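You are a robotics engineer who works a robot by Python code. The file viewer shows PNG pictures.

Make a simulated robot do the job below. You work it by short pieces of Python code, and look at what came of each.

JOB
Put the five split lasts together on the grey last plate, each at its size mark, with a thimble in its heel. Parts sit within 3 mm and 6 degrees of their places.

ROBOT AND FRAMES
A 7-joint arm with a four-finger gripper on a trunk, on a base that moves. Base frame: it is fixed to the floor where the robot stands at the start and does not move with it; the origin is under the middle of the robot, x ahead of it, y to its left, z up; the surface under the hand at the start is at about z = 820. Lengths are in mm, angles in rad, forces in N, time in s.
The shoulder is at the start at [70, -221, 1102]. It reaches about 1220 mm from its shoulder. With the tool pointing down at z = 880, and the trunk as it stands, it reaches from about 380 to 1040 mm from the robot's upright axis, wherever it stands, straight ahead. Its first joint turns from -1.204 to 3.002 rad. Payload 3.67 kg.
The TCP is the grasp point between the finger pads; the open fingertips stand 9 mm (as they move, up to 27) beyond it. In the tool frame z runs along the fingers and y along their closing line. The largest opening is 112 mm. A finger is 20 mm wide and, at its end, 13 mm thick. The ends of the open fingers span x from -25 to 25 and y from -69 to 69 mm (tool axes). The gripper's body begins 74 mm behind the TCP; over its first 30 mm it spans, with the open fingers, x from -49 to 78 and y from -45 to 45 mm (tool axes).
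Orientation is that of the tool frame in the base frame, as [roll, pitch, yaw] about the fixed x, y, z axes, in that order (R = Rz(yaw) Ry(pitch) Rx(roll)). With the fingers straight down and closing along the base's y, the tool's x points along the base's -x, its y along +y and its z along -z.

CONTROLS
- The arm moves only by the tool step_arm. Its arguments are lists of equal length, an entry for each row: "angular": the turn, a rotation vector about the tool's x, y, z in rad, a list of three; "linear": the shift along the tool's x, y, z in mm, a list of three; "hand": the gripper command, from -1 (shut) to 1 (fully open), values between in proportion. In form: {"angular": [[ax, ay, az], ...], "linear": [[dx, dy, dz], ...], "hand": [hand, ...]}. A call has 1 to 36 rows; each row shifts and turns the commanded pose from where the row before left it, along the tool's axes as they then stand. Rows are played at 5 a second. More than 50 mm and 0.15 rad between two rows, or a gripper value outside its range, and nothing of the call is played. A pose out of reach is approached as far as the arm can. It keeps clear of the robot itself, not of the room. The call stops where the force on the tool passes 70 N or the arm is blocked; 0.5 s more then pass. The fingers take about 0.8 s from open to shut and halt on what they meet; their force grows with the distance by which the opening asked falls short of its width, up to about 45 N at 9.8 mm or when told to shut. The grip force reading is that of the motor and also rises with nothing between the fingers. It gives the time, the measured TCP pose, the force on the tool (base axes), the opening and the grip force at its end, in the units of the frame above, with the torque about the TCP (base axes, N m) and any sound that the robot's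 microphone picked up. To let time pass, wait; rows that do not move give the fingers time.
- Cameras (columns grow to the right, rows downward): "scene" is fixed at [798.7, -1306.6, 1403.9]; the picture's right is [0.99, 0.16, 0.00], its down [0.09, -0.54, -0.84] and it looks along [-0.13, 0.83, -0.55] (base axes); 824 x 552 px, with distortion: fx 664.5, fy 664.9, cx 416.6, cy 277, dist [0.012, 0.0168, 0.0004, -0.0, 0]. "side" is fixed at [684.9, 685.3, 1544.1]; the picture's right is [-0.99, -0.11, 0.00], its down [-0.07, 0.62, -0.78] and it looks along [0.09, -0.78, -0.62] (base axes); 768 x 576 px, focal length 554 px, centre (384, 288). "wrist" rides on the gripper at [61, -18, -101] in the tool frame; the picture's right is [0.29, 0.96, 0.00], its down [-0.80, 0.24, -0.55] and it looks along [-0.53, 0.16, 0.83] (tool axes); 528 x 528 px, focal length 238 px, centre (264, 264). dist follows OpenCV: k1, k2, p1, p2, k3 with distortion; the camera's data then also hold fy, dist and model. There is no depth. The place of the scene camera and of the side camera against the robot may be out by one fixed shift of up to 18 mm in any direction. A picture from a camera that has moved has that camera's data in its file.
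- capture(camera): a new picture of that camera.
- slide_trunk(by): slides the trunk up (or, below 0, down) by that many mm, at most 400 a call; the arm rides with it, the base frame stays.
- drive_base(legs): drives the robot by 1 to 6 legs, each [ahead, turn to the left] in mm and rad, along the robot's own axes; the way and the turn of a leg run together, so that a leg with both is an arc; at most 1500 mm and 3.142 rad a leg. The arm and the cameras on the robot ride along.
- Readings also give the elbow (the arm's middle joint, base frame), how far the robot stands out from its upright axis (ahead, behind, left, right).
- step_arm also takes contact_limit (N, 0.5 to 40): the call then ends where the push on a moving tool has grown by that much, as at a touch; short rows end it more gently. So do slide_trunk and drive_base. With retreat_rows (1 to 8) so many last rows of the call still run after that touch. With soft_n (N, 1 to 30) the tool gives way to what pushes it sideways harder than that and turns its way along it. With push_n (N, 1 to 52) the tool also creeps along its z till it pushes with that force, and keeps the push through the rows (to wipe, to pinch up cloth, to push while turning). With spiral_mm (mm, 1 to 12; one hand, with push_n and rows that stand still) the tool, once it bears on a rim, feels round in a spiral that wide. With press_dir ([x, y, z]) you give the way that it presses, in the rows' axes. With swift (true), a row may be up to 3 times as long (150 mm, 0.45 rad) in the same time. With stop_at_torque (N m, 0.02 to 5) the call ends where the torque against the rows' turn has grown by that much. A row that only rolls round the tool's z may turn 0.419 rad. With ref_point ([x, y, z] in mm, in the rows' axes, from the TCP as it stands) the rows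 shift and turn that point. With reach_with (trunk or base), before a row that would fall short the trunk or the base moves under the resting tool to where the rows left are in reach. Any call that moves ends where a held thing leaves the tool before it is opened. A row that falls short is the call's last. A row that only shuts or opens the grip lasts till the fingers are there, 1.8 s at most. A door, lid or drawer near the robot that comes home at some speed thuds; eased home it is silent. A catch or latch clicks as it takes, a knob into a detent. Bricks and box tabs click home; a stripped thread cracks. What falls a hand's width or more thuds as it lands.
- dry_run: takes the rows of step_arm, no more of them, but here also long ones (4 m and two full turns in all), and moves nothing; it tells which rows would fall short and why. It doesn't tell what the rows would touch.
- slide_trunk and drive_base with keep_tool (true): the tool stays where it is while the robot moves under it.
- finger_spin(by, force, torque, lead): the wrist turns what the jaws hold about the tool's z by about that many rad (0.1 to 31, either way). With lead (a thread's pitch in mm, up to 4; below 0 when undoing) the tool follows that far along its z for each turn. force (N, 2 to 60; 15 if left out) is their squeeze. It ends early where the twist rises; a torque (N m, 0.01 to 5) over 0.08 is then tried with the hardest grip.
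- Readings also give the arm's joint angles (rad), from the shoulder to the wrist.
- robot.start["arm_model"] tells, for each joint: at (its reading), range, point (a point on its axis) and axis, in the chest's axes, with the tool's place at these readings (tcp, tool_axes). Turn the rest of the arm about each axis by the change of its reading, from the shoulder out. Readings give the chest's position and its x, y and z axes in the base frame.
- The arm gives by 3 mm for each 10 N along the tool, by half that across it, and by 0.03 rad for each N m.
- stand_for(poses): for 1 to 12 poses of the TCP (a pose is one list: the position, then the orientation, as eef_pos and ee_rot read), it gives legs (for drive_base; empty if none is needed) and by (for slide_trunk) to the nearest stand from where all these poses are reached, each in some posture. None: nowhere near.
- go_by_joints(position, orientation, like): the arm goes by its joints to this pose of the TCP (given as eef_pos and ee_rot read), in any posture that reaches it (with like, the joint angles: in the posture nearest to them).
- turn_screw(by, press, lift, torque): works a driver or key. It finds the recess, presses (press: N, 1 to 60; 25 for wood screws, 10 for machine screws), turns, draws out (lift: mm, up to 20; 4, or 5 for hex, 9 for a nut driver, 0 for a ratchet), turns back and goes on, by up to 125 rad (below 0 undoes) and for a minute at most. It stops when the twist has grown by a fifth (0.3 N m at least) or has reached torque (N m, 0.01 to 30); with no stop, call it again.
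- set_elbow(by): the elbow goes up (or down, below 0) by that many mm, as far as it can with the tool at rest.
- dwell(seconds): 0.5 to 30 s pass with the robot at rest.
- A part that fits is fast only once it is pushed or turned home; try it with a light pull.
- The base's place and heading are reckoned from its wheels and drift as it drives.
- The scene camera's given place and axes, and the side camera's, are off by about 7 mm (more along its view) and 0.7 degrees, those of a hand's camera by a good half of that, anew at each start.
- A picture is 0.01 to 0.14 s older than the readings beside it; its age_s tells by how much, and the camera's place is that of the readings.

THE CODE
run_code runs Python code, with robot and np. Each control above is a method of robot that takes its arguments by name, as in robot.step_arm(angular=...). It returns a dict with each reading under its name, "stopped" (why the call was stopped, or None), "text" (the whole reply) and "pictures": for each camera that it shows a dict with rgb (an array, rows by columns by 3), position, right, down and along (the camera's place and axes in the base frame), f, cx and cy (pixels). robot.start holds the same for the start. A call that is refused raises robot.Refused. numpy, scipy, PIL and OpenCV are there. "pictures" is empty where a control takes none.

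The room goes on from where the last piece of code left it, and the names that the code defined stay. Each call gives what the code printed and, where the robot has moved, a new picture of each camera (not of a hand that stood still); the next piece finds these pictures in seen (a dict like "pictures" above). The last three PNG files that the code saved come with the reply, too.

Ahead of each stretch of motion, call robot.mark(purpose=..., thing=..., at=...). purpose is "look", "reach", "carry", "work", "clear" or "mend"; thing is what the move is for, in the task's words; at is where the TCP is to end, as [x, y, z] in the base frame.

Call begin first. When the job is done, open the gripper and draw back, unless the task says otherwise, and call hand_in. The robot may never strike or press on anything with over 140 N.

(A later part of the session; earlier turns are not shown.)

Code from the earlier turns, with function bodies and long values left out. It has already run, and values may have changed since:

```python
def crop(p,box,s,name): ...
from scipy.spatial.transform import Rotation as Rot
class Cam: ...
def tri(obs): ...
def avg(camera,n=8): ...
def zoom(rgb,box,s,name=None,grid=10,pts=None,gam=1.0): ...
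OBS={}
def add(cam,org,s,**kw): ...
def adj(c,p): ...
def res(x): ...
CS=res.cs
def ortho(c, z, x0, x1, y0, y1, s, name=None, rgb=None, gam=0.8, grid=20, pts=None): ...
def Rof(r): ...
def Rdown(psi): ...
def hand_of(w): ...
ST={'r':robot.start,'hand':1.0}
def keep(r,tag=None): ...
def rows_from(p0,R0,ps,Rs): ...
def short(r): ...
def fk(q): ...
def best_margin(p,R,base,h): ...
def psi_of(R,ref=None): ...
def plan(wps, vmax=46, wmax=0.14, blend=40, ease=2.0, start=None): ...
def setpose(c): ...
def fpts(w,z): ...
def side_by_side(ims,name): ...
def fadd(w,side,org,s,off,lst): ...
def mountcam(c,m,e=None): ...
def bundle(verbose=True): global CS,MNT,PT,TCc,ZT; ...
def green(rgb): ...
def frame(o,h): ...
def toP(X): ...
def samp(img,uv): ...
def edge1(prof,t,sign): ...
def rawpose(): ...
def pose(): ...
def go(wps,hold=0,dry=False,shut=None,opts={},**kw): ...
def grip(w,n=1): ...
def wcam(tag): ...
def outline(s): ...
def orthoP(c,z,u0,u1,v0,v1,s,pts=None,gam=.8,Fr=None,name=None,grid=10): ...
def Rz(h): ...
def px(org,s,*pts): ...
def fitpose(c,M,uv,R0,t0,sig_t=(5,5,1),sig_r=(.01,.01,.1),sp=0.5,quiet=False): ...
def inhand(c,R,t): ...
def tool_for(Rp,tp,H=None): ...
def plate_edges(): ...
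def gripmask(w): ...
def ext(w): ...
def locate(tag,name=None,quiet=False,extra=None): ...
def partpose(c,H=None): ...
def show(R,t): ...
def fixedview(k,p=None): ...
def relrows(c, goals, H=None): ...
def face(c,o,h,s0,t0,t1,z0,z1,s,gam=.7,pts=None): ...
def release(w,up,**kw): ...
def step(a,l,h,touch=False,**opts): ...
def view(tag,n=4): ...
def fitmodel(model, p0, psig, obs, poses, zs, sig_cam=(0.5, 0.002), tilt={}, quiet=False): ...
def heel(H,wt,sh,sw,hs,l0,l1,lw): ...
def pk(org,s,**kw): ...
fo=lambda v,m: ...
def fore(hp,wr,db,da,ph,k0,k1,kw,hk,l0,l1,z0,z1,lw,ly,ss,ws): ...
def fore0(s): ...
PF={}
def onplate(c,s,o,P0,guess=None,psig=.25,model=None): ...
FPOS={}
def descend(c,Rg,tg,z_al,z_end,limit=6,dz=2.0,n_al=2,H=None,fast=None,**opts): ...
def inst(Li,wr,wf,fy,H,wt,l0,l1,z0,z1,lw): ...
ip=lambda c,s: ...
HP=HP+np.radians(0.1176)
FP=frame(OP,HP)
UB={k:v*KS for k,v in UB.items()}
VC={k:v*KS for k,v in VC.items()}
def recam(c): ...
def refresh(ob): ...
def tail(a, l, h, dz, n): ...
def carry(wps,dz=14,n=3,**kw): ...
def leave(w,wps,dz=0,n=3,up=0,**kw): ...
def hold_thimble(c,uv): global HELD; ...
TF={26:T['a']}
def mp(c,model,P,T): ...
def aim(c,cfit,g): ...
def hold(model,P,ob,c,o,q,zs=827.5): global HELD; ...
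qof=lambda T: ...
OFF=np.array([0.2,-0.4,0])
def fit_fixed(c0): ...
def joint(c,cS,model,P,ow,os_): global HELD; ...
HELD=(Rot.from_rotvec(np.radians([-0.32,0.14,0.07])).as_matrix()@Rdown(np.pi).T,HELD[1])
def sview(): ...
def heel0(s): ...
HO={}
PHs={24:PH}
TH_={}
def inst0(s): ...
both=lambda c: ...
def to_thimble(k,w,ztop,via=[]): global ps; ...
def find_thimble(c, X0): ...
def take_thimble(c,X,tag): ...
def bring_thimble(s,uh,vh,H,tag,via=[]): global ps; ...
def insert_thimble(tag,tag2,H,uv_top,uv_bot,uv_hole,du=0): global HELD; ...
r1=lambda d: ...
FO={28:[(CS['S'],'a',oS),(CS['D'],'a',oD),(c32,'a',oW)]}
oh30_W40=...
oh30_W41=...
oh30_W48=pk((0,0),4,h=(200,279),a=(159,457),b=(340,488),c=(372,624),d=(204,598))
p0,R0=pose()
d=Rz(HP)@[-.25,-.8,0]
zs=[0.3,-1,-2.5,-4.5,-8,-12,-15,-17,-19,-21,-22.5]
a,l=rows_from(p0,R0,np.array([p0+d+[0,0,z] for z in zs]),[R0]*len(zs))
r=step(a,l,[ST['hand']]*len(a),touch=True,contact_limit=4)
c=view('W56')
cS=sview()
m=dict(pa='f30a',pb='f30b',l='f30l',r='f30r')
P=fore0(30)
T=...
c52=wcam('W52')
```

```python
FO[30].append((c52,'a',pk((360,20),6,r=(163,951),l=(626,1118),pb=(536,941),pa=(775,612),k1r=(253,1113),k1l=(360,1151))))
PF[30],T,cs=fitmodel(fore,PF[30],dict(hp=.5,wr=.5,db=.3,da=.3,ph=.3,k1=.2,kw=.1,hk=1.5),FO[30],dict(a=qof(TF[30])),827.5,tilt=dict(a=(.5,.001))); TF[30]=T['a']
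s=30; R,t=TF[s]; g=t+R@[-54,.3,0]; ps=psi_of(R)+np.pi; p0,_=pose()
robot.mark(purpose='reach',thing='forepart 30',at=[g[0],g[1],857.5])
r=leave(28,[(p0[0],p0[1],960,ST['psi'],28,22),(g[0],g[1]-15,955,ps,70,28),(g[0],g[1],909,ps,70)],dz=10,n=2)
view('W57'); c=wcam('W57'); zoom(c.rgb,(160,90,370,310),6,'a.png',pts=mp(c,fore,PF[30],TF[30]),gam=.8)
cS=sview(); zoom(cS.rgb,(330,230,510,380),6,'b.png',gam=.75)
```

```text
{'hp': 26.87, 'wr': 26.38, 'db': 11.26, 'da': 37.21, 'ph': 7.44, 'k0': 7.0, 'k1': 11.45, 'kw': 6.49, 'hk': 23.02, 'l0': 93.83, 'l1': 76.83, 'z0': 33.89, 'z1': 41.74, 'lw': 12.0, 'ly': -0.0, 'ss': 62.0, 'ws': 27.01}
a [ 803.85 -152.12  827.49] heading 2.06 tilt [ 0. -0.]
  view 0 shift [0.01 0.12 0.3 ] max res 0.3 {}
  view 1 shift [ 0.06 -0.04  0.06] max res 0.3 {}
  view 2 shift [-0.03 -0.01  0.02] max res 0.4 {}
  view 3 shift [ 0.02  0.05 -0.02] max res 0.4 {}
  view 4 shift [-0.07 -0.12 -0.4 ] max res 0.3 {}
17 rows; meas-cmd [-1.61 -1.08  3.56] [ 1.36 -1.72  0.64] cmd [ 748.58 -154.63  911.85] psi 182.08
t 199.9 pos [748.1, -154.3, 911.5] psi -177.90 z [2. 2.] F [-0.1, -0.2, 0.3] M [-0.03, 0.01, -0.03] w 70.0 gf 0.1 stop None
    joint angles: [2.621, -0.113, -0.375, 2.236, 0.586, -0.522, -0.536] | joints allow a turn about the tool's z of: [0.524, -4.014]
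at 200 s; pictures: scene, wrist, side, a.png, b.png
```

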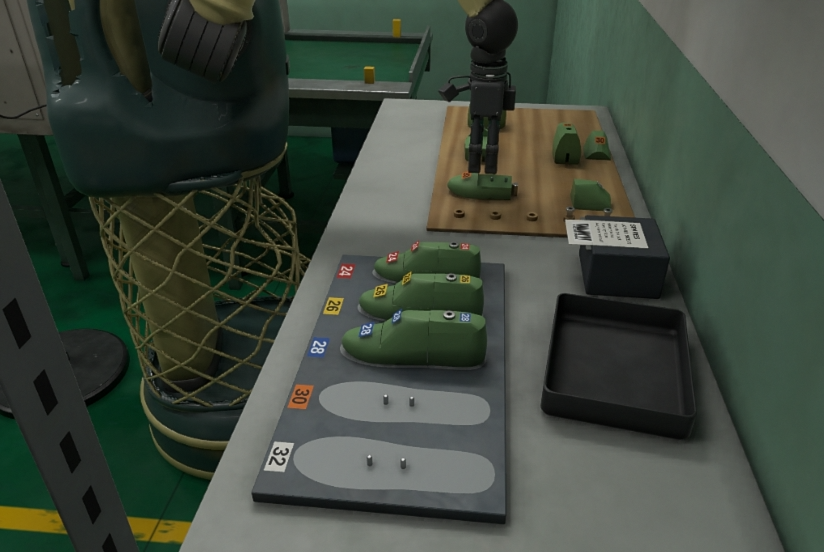

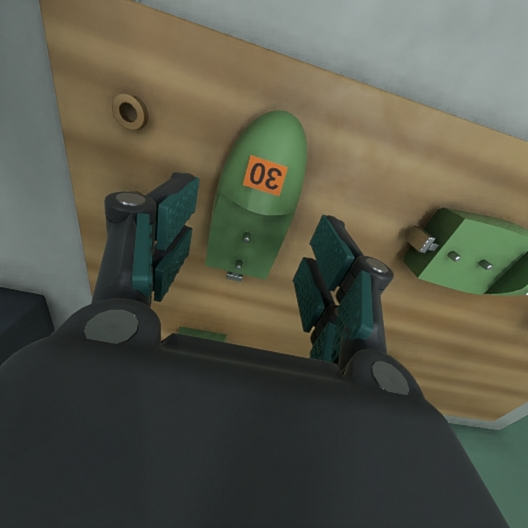

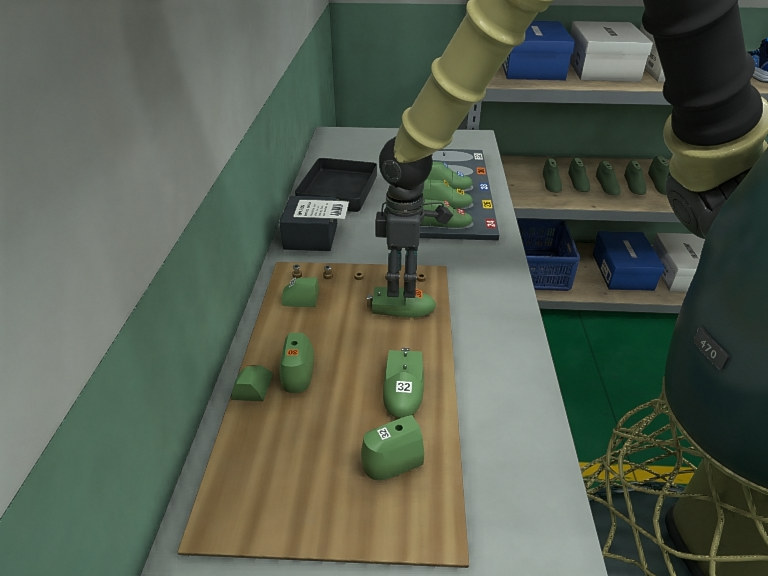

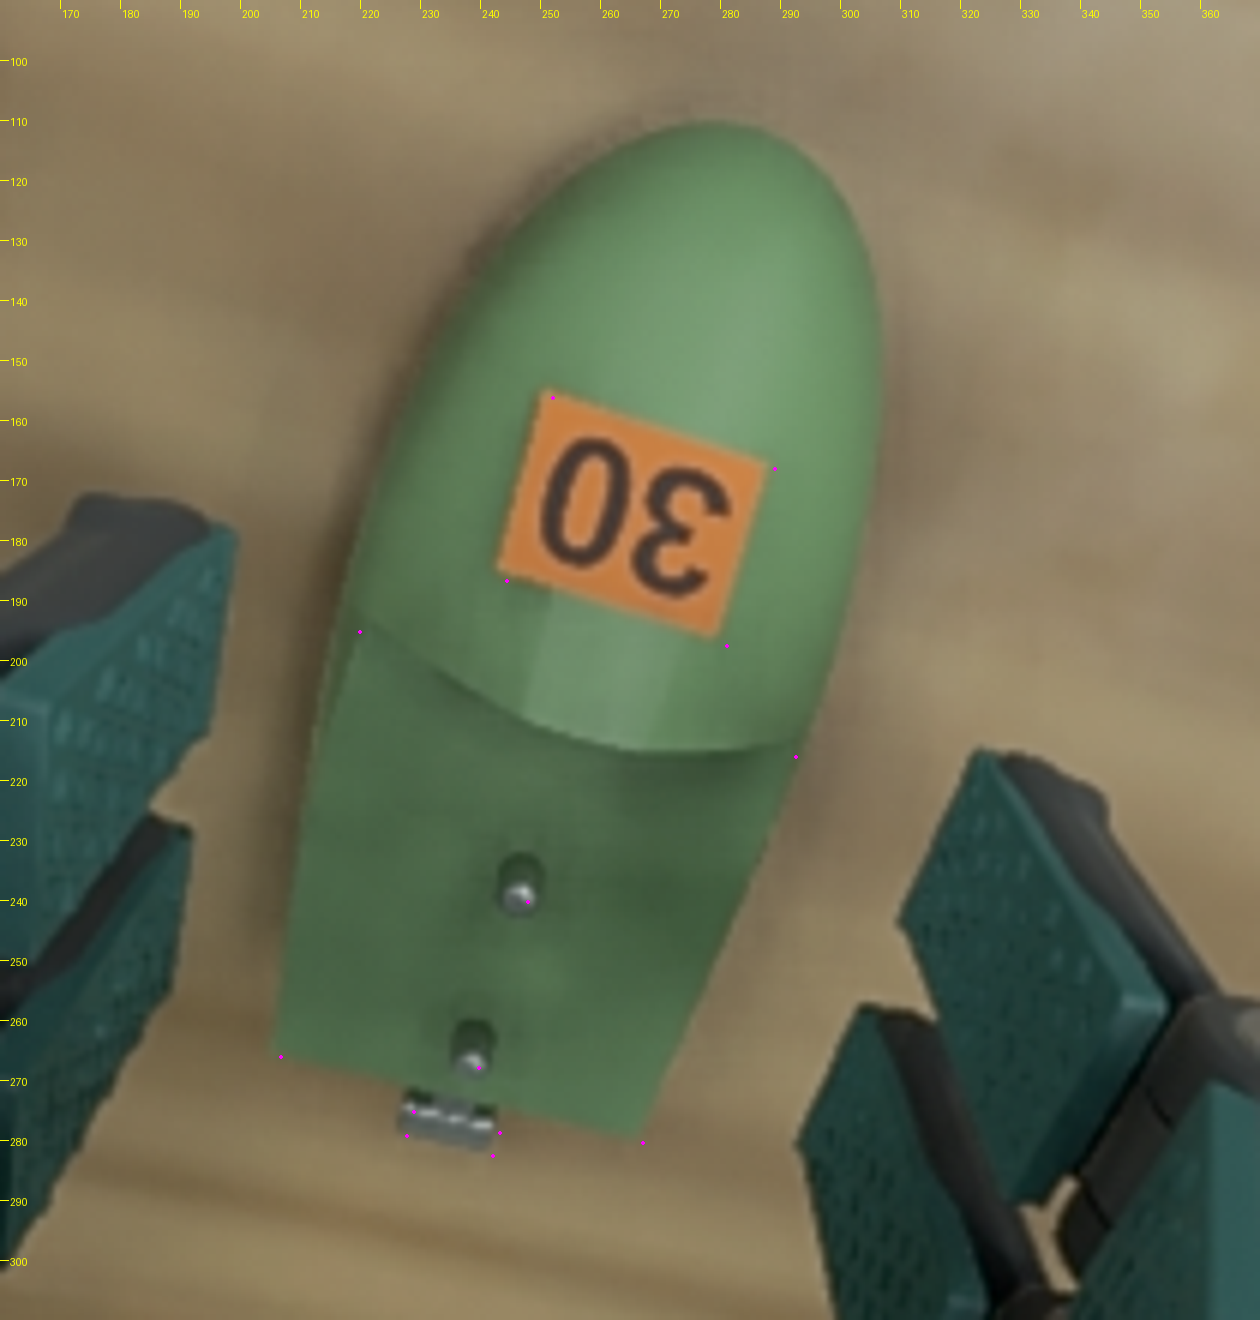

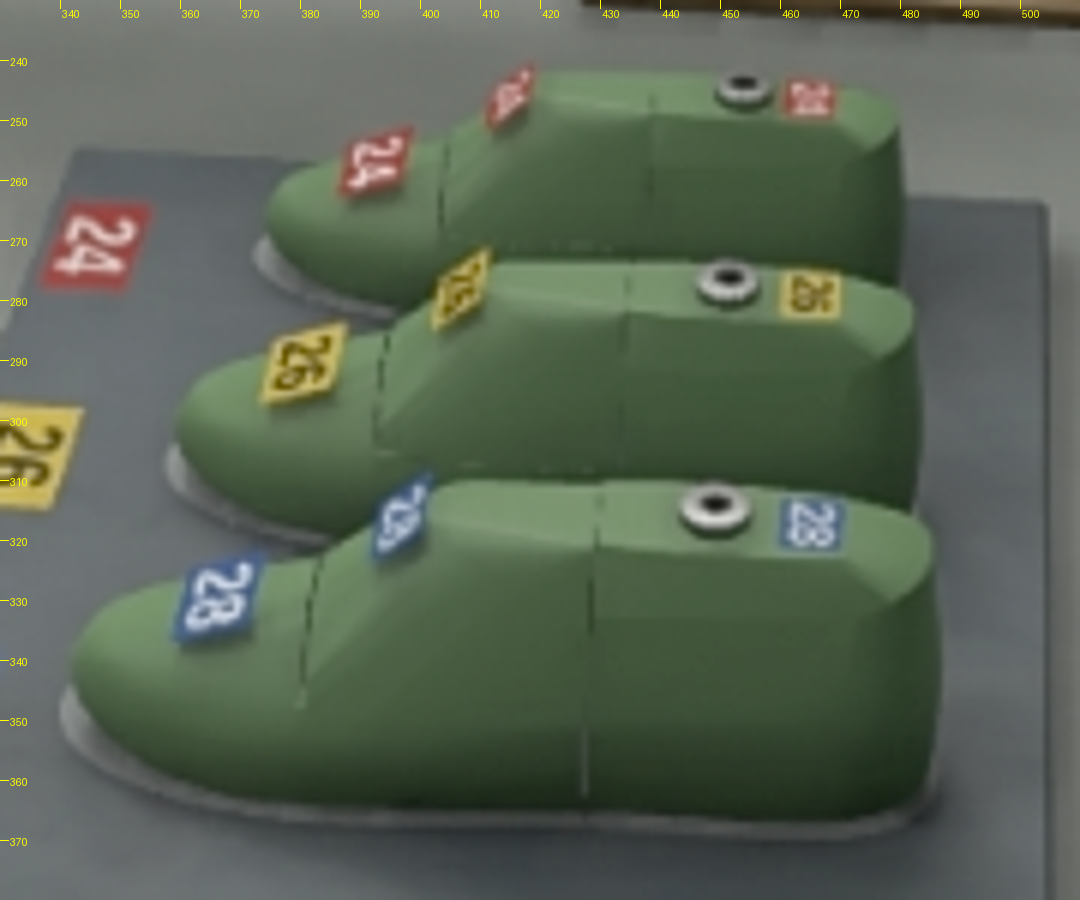

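```python
o=pk((160,90),6,r=(271,1054),l=(638,1138),pb=(472,1065),pa=(519,898),a=(543,387),b=(768,461),c=(717,637),d=(496,571),k1r=(397,1132),k1l=(489,1152))
FO[30].append((c,'a',o))
PF[30],T,cs=fitmodel(fore,PF[30],dict(hp=.5,wr=.5,db=.3,da=.3,ph=.3,k1=.3,kw=.2,hk=1,lw=.3,ly=.5,z0=1,z1=1),FO[30],dict(a=qof(TF[30])),827.5,tilt=dict(a=(.5,.001))); TF[30]=T['a']
R,t=TF[30]; g=aim(c,cs[-1],t+R@[-54,.3,0]); ps=psi_of(R)+np.pi; print(g,np.degrees(ps))
r=go([(g[0],g[1],893,ps,70,5),(g[0],g[1],857.5,ps,70)],vmax=10,ease=1,shut=0,opts=dict(contact_limit=6))
view('W58'); c=wcam('W58'); zoom(c.rgb,(175,160,315,335),8,'a.png',pts=mp(c,fore,PF[30],TF[30]),gam=.65)
print(robot.start['arm_model'])
```

```text
{'hp': 26.83, 'wr': 26.46, 'db': 11.25, 'da': 37.24, 'ph': 7.52, 'k0': 7.0, 'k1': 11.41, 'kw': 6.58, 'hk': 23.0, 'l0': 94.23, 'l1': 77.12, 'z0': 34.29, 'z1': 41.37, 'lw': 12.09, 'ly': -0.07, 'ss': 62.0, 'ws': 27.01}
a [ 803.8  -152.37  827.46] heading 2.09 tilt [ 0. -0.]
  view 0 shift [-0.02  0.09  0.21] max res 0.3 {}
  view 1 shift [ 0.01 -0.09  0.12] max res 0.3 {}
  view 2 shift [-0.04 -0.09 -0.01] max res 0.4 {}
  view 3 shift [-0.01 -0.03  0.07] max res 0.4 {}
  view 4 shift [-0.1  -0.38 -0.41] max res 0.2 {}
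  view 5 shift [ 0.17  0.84 -0.02] max res 0.5 {}
[ 749.66 -154.87  827.46] 182.08913268105135
8 rows; meas-cmd [-0.45  0.92 -0.81] [2.32 0.9  2.16] cmd [ 749.48 -154.5   857.18] psi 182.14
t 203.4 pos [749.2, -153.1, 856.7] psi -177.85 z [-2.  3.] F [-0.7, 1.2, 1.6] M [0.0, 0.0, -0.03] w 61.9 gf 44.6 stop None
    joint angles: [2.531, -0.051, -0.337, 2.234, 0.623, -0.408, -0.571] | joints allow a turn about the tool's z of: [1.047, -4.014]
{'at': [2.96008, 0.1138, -0.51592, 2.02825, -0.0103, -0.89937, -0.52063], 'range': [[-1.15192, 2.96706], [-0.40143, 2.56563], [-2.56563, 2.56563], [0.03491, 2.51327], [-2.86234, 2.86234], [-2.00713, 2.00713], [-3.00197, 3.00197]], 'point': [[69.9, -135.7, 0.1], [69.9, -221.0, 0.2], [97.8, -238.7, 152.6], [194.0, -297.8, 500.6], [317.9, -369.3, 433.7], [539.6, -496.5, 230.8], [539.6, -496.5, 175.8]], 'axis': [[0.0, -1.0, 0.0004], [0.9836, -0.0001, -0.1805], [0.1793, -0.1132, 0.9773], [0.503, 0.8642, 0.0078], [0.6793, -0.3898, -0.6218], [-0.4975, -0.8675, 0.0003], [0.0003, -0.0005, -1.0]], 'slides': [False, False, False, False, False, False, False], 'tcp': [539.7, -496.6, 9.3], 'tool_axes': [[-1.0, 0.0, -0.0003], [0.0, 1.0, -0.0005], [0.0003, -0.0005, -1.0]]}
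at 203 s; pictures: scene, wrist, side, a.png
```

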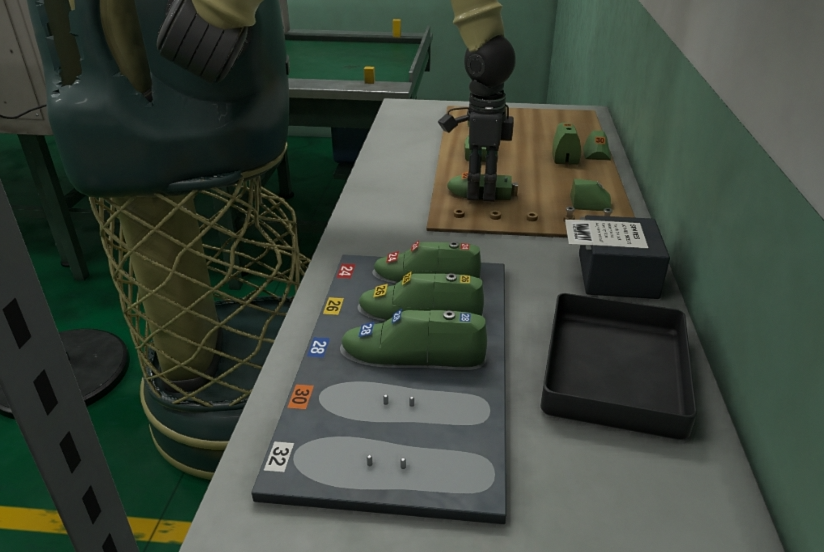

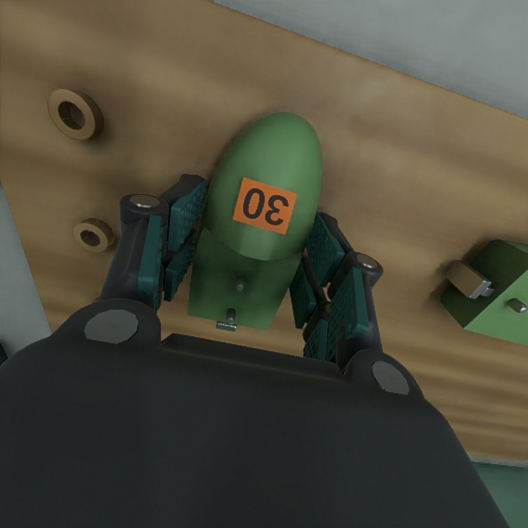

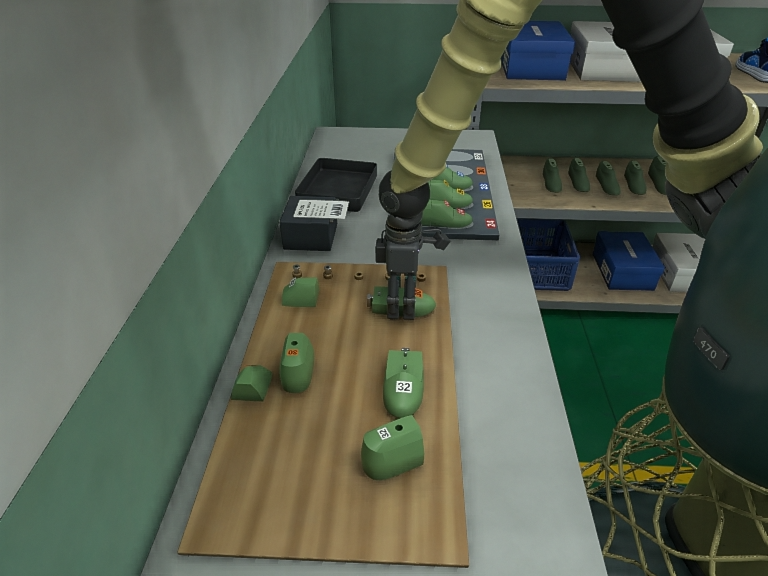

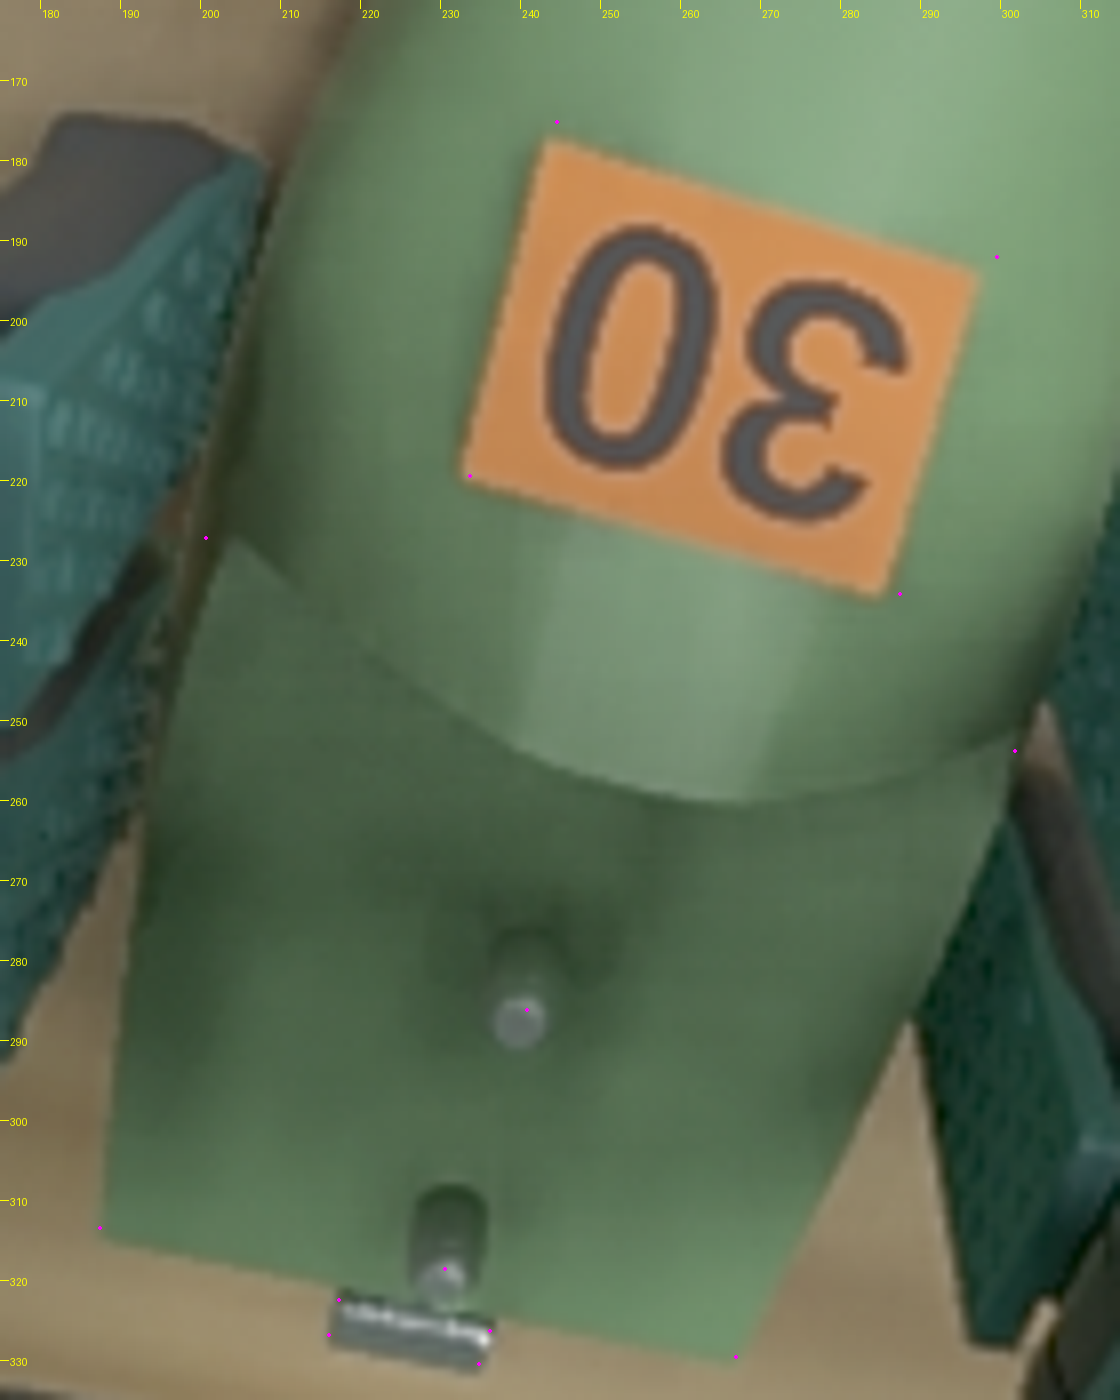

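```python
o=pk((175,160),8,r=(99,1237),l=(737,1366),pb=(443,1281),pa=(520,1023),k1r=(328,1345),k1l=(481,1373),a=(546,136),b=(980,271),c=(884,599),d=(458,479))
PF[30]=hold(fore,PF[30],FO[30],c,o,qof(TF[30]))
s=30; p,Rt=tool_for(Rz(HP),FP(UB[s]+12.0,VC[s],15)); p+=OFF; ps=psi_of(Rt,np.pi); p0,_=pose(); print(p,np.degrees(ps))
robot.mark(purpose='carry',thing='forepart 30',at=[p[0],p[1],p[2]-15])
r=carry([(p0[0],p0[1],p0[2]+12,ST['psi'],0,3),(p0[0],p0[1]-15,955,ST['psi'],0,40),(p[0]+1,p[1]-2,953,ps,0,22),(p[0],p[1],p[2],ps,0)],dz=10,n=3)
view('W59'); c=locate('W59','b.png'); R,t=partpose(c); show(R,t); cS=sview()
M=np.array(list(fore(**PF[30]).values()))@R.T+t
side_by_side([zoom(cS.rgb,(312,345,442,425),8,pts=cS.proj(M),gam=.7),zoom(c.rgb,(180,160,310,335),4,pts=c.proj(M),gam=.7)],'a.png')
```

```text
{'hp': 26.8, 'wr': 26.5, 'db': 11.2, 'da': 37.2, 'ph': 7.6, 'k0': 7.0, 'k1': 11.4, 'kw': 6.7, 'hk': 23.1, 'l0': 94.0, 'l1': 76.5, 'z0': 32.9, 'z1': 39.0, 'lw': 12.2, 'ly': -0.1, 'ss': 62.0, 'ws': 27.0}
held [-55.61  -0.25  29.07] [-0.24 -0.1  -0.23] z 827.6 res 0.5
[ 670.21 -748.4   879.33] 182.9912917499177
21 rows; meas-cmd [ 0.   -1.11 -3.96] [11.92  2.21  7.45] cmd [ 670.21 -748.4   879.33] psi 182.99
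t 208.8 pos [670.1, -749.4, 875.6] psi -176.53 z [-3. 14.] F [-0.5, 5.4, 3.0] M [0.23, 0.02, 0.08] w 61.9 gf 44.4 stop None
    joint angles: [2.719, 0.679, -1.14, 1.695, 0.218, -0.696, -1.162] | joints allow a turn about the tool's z of: [4.887, -2.094]
locate W59 n 137 shift [ 0.58  0.27 -0.21] rot [4.91 0.71 4.43] mad 0.09
part at plate uv [ 32.67 -93.53] z 10.86 rot deg [ 0.87 -0.03  0.47]
at 209 s; pictures: scene, wrist, side, b.png, a.png
```

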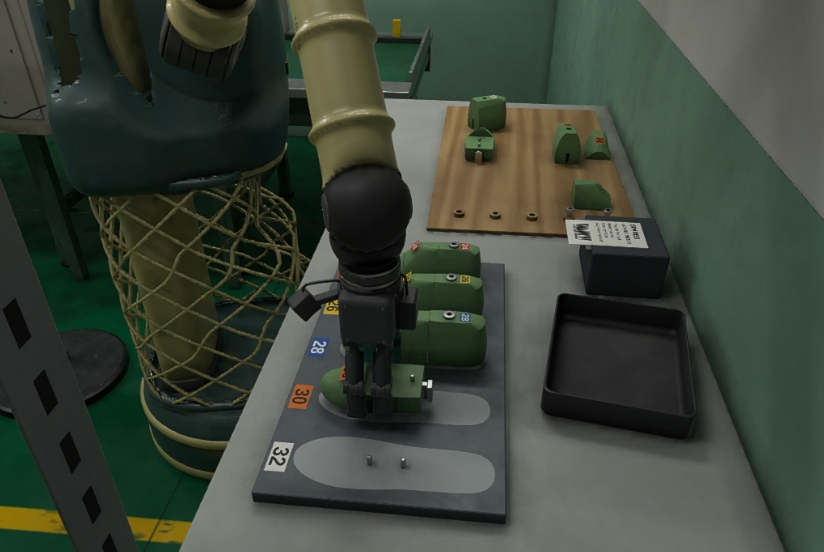

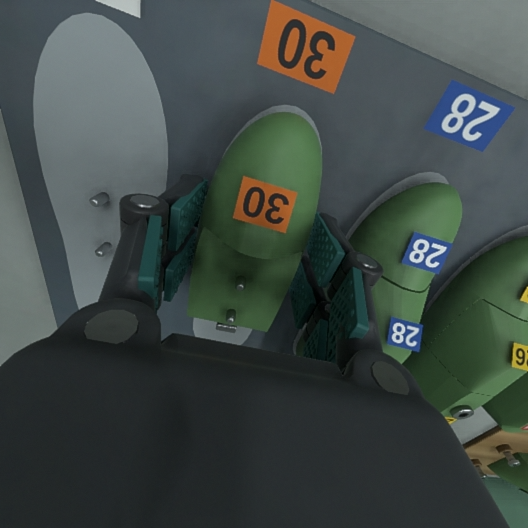

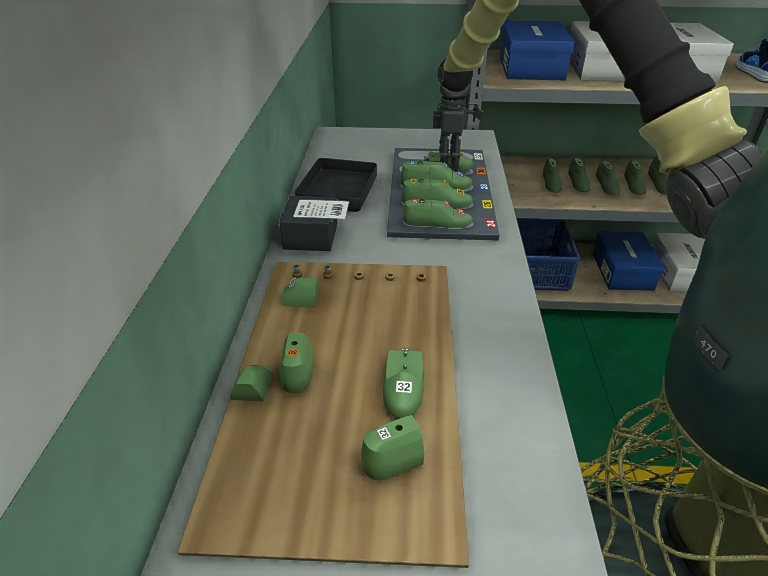

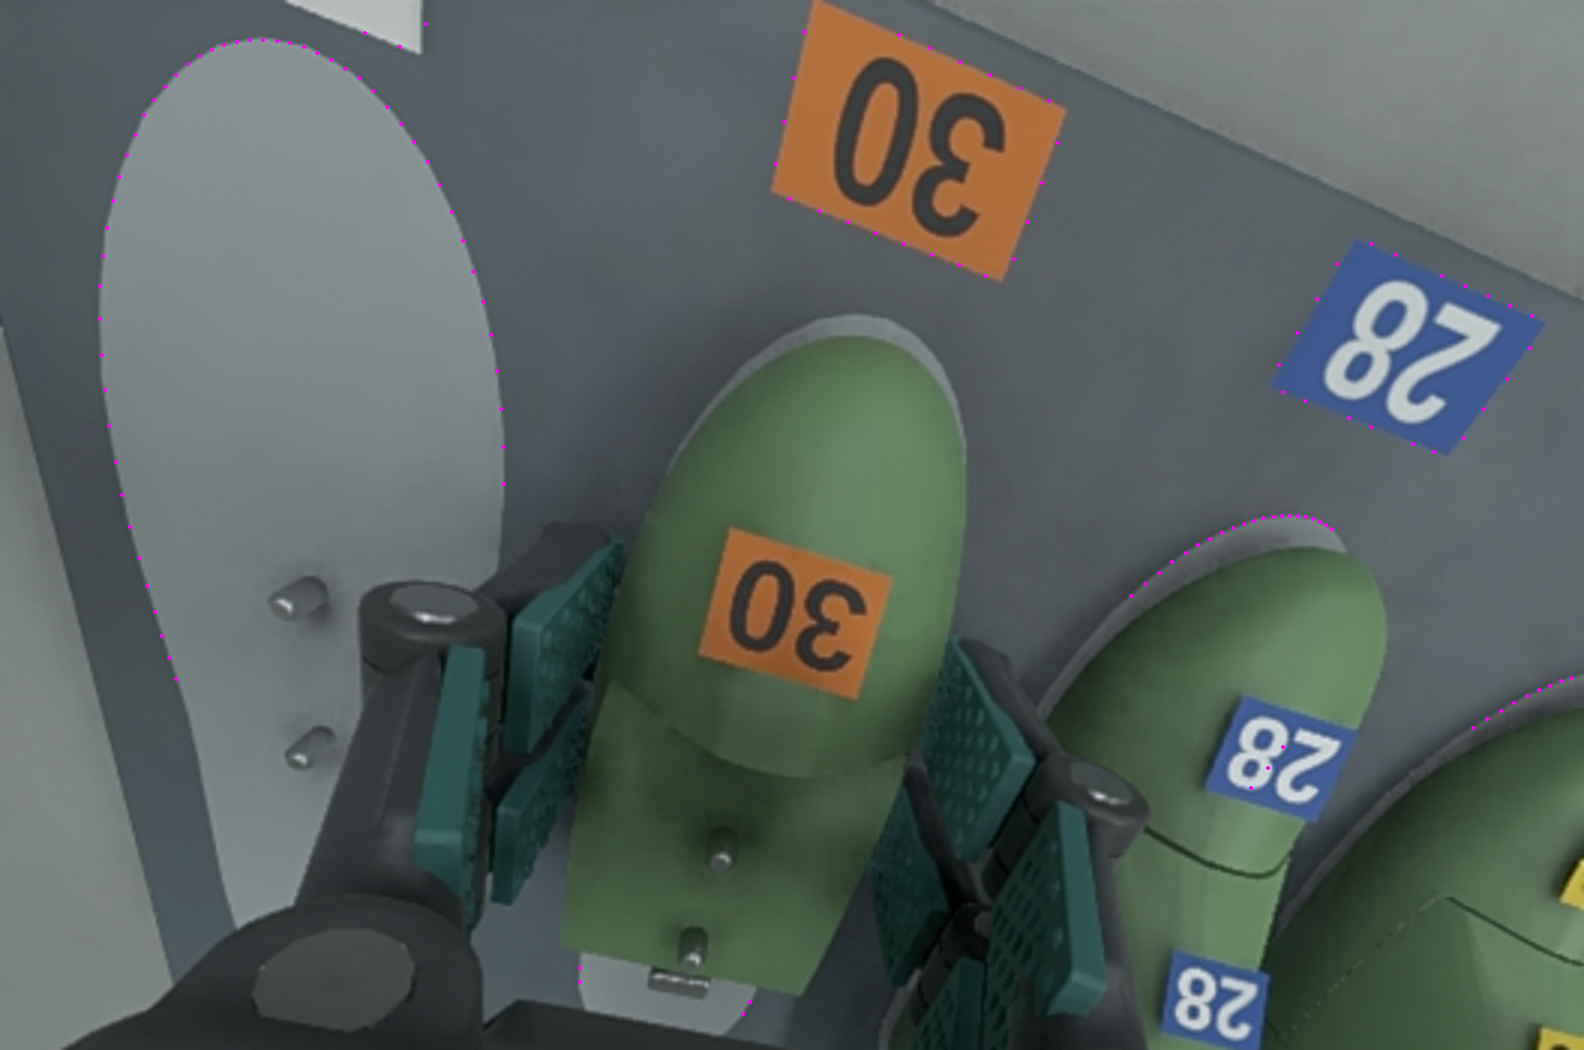

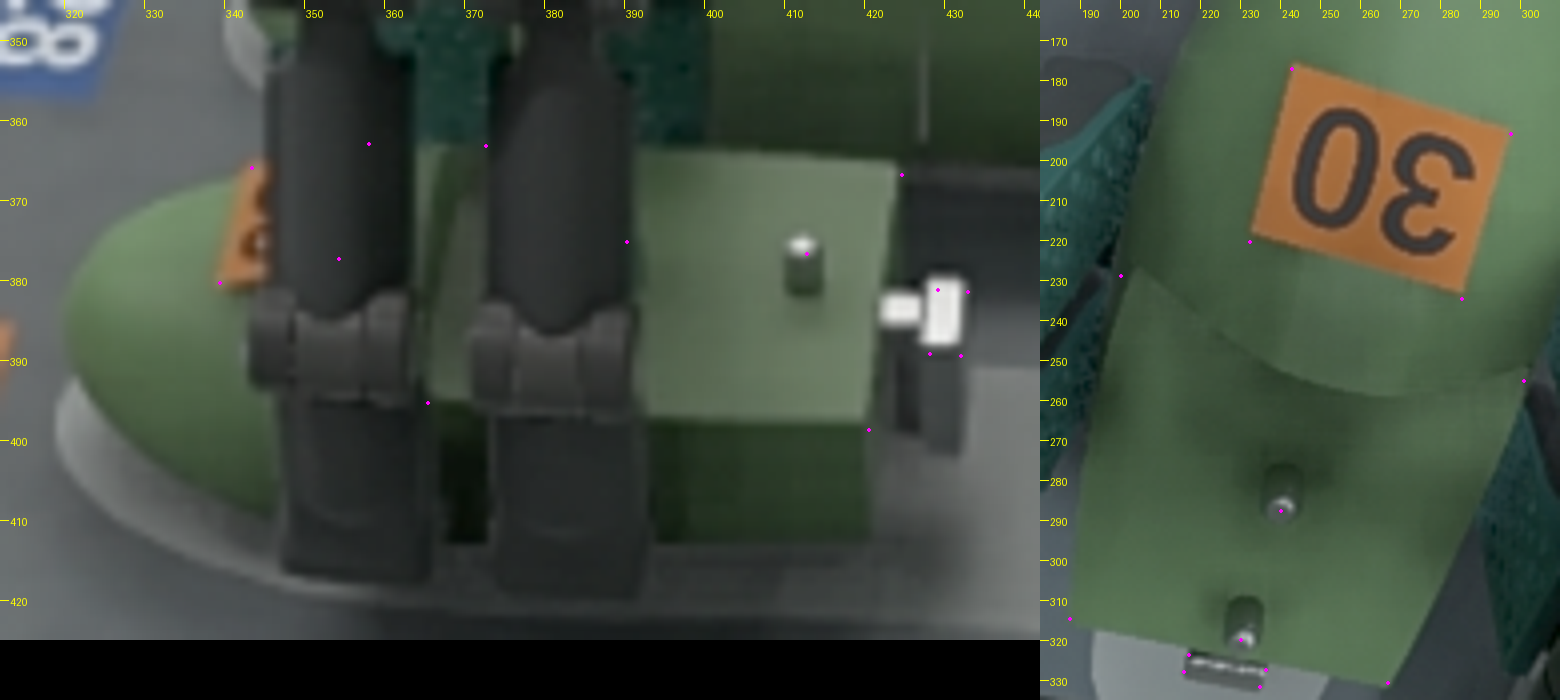

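```python
ow=pk((180,160),4,pb=(1243-1040,639),pa=(1282-1040,507),l=(1388-1040,686),a=(1294-1040,63),b=(1513-1040,128),c=(1465-1040,293),d=(1251-1040,233),k1r=(1183-1040,672),k1l=(1260-1040,687),r=(1069-1040,620))
os_=pk((312,345),8,pb=(802,244),l=(897,163),r=(864,421),k1l=(964,279),k1r=(958,345),a=(217,287))
HELD0=HELD
joint(c,cS,fore,PF[30],ow,os_)
print(robot.dwell(seconds=0.5)['wrist_force'] if False else '')
```

```text
joint [-0.36  0.09  0.91] [ 0.15 -0.7   0.01] [np.float64(0.6), np.float64(0.8)]
part at plate uv [ 32.32 -93.41] z 11.77 rot deg [ 0.98 -0.73  0.48]
held [-55.26  -0.12  28.15]
at 209 s; pictures: none, as the robot has not moved
```

```python
Rg=Rz(HP)@Rot.from_rotvec(np.radians([.4,0,.12])).as_matrix()
r=descend(c,Rg,FP(UB[30]+11.9,VC[30]+.9,0),12.0,-3.5,limit=8,fast=(8,3,3))
view('W60'); c=locate('W60'); R,t=partpose(c); show(R,t); cS=sview()
M=np.array(list(fore(**PF[30]).values()))@R.T+t
side_by_side([zoom(cS.rgb,(312,350,442,430),8,pts=cS.proj(M),gam=.7),zoom(c.rgb,(175,95,335,340),3,pts=c.proj(M),gam=.7)],'a.png')
```

```text
correction [-0.54  1.14  0.23] [-0.62  0.7  -0.36]
10 rows; meas-cmd [-0.17 -2.24  0.27] [10.95  3.03  2.42] cmd [ 669.87 -749.    865.01] psi 182.72
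t 211.2 pos [670.1, -748.9, 863.8] psi -177.27 z [-15.  -0.] F [-1.0, 4.5, 0.4] M [0.19, 0.08, 0.07] w 61.9 gf 44.9 stop stopped in row 10: the force on the tool changed by as much as was asked; the commanded pose now lies on the row's line, as far along as the tool got
    joint angles: [2.695, 0.682, -1.127, 1.698, 0.216, -0.677, -1.145] | joints allow a turn about the tool's z of: [4.712, -2.269] | stopped in row 10: the force on the tool changed by as much as was asked; the commanded pose now lies on the row's line, as far along as the tool got
height over seat by readings 1.4
locate W60 n 118 shift [ 0.83  0.58 -0.23] rot [ 1.23 -1.06  2.18] mad 0.09
part at plate uv [ 31.9  -93.44] z 0.70 rot deg [ 0.38 -0.02 -0.1 ]
at 211 s; pictures: scene, wrist, side, a.png
```

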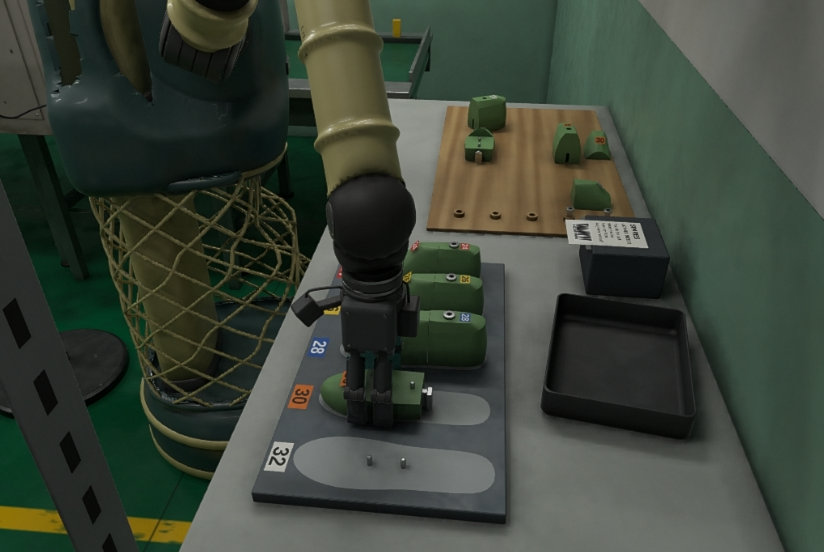

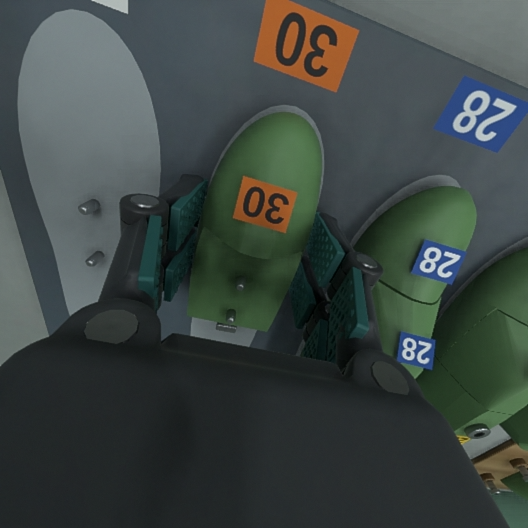

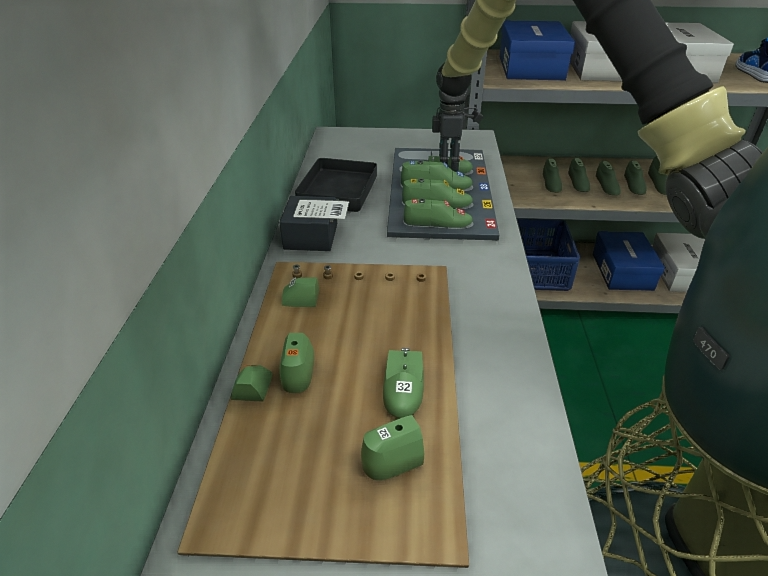

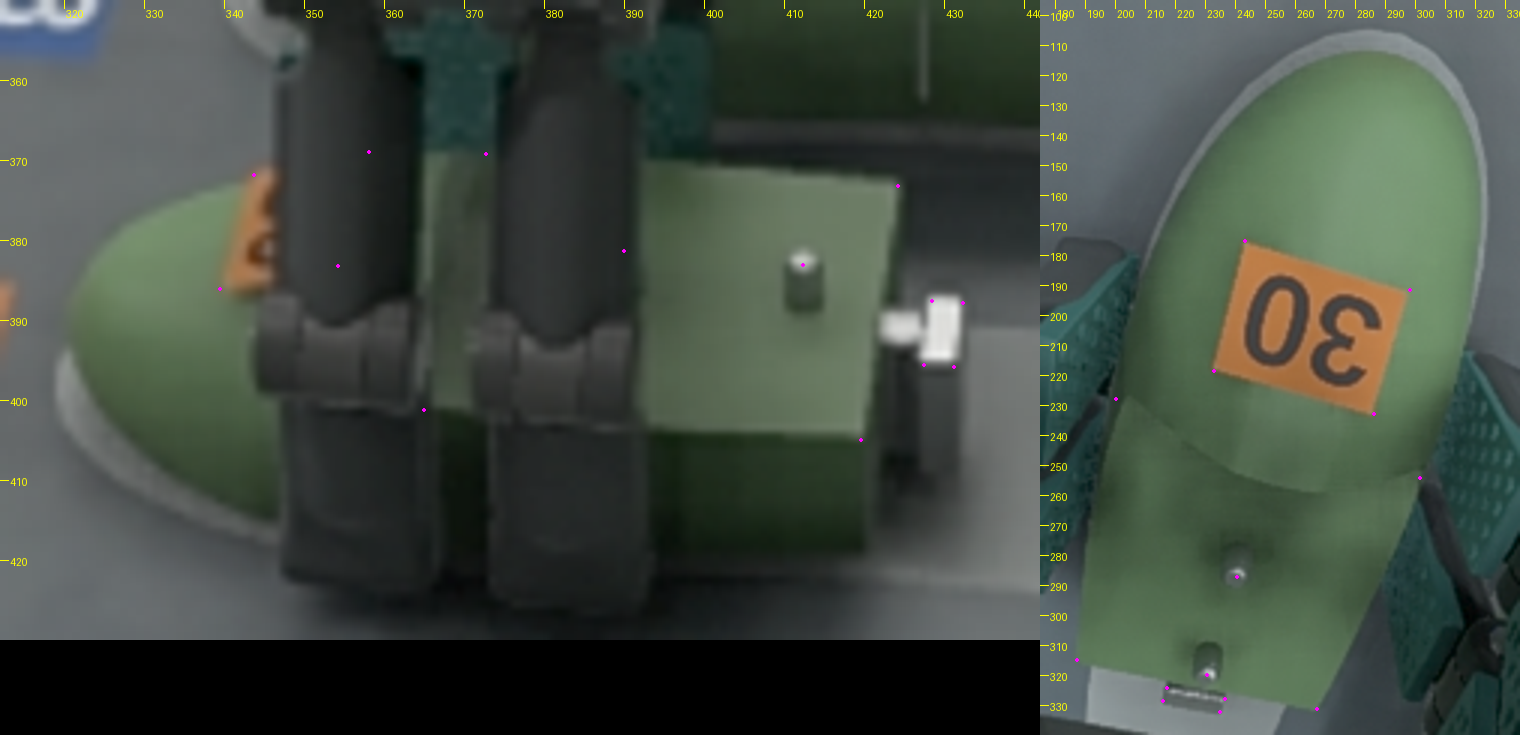

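```python
FPOS[30]=(R,t.copy())
HO[30]=[(wcam('W40'),'a',oh30_W40),(wcam('W41'),'a',oh30_W41),(wcam('W48'),'a',oh30_W48),(CS['S'],'a',{'h':OBS['h30']['S']}),(CS['D'],'a',{'h':OBS['h30']['D']})]
P=heel0(30); P.update(H=67.2,sh=24.2,hs=25.6,wt=11)
PHs[30],T,cs=fitmodel(heel,P,dict(H=.5,hs=.5,wt=.7,sh=1,sw=.1),HO[30],dict(a=(911.5,8.6,np.radians(93.7))),827.5,tilt=dict(a=(.5,.001))); TH_[30]=T['a']
cD=CS['D'].copy(); cD.rgb=avg('side')['rgb']
side_by_side([zoom(cS.rgb,(548,115,620,170),12,gam=.7),zoom(cD.rgb,(225,330,320,405),8,gam=.7)],'a.png')
c24=wcam('W24'); zoom(c24.rgb,(340,20,528,300),5,'b.png',gam=.7)
```

```text
{'H': 66.24, 'wt': 11.03, 'sh': 23.21, 'sw': 3.49, 'hs': 25.44, 'l0': 40.69, 'l1': 53.47, 'lw': 8.55}
a [913.19  10.96 827.88] heading 96.71 tilt [ 0.03 -0.02]
  view 0 shift [ 0.32 -0.01  0.34] max res 0.4 {}
  view 1 shift [-0.67 -0.38  0.08] max res 1.2 {'sl': [-1.2, -0.5]}
  view 2 shift [-0.33  0.18 -0.55] max res 0.3 {}
  view 3 shift [ 0.27 -0.07 -0.14] max res 0.3 {}
  view 4 shift [ 0.17  0.24 -0.17] max res 0.2 {}
at 211 s; pictures: a.png, b.png
```

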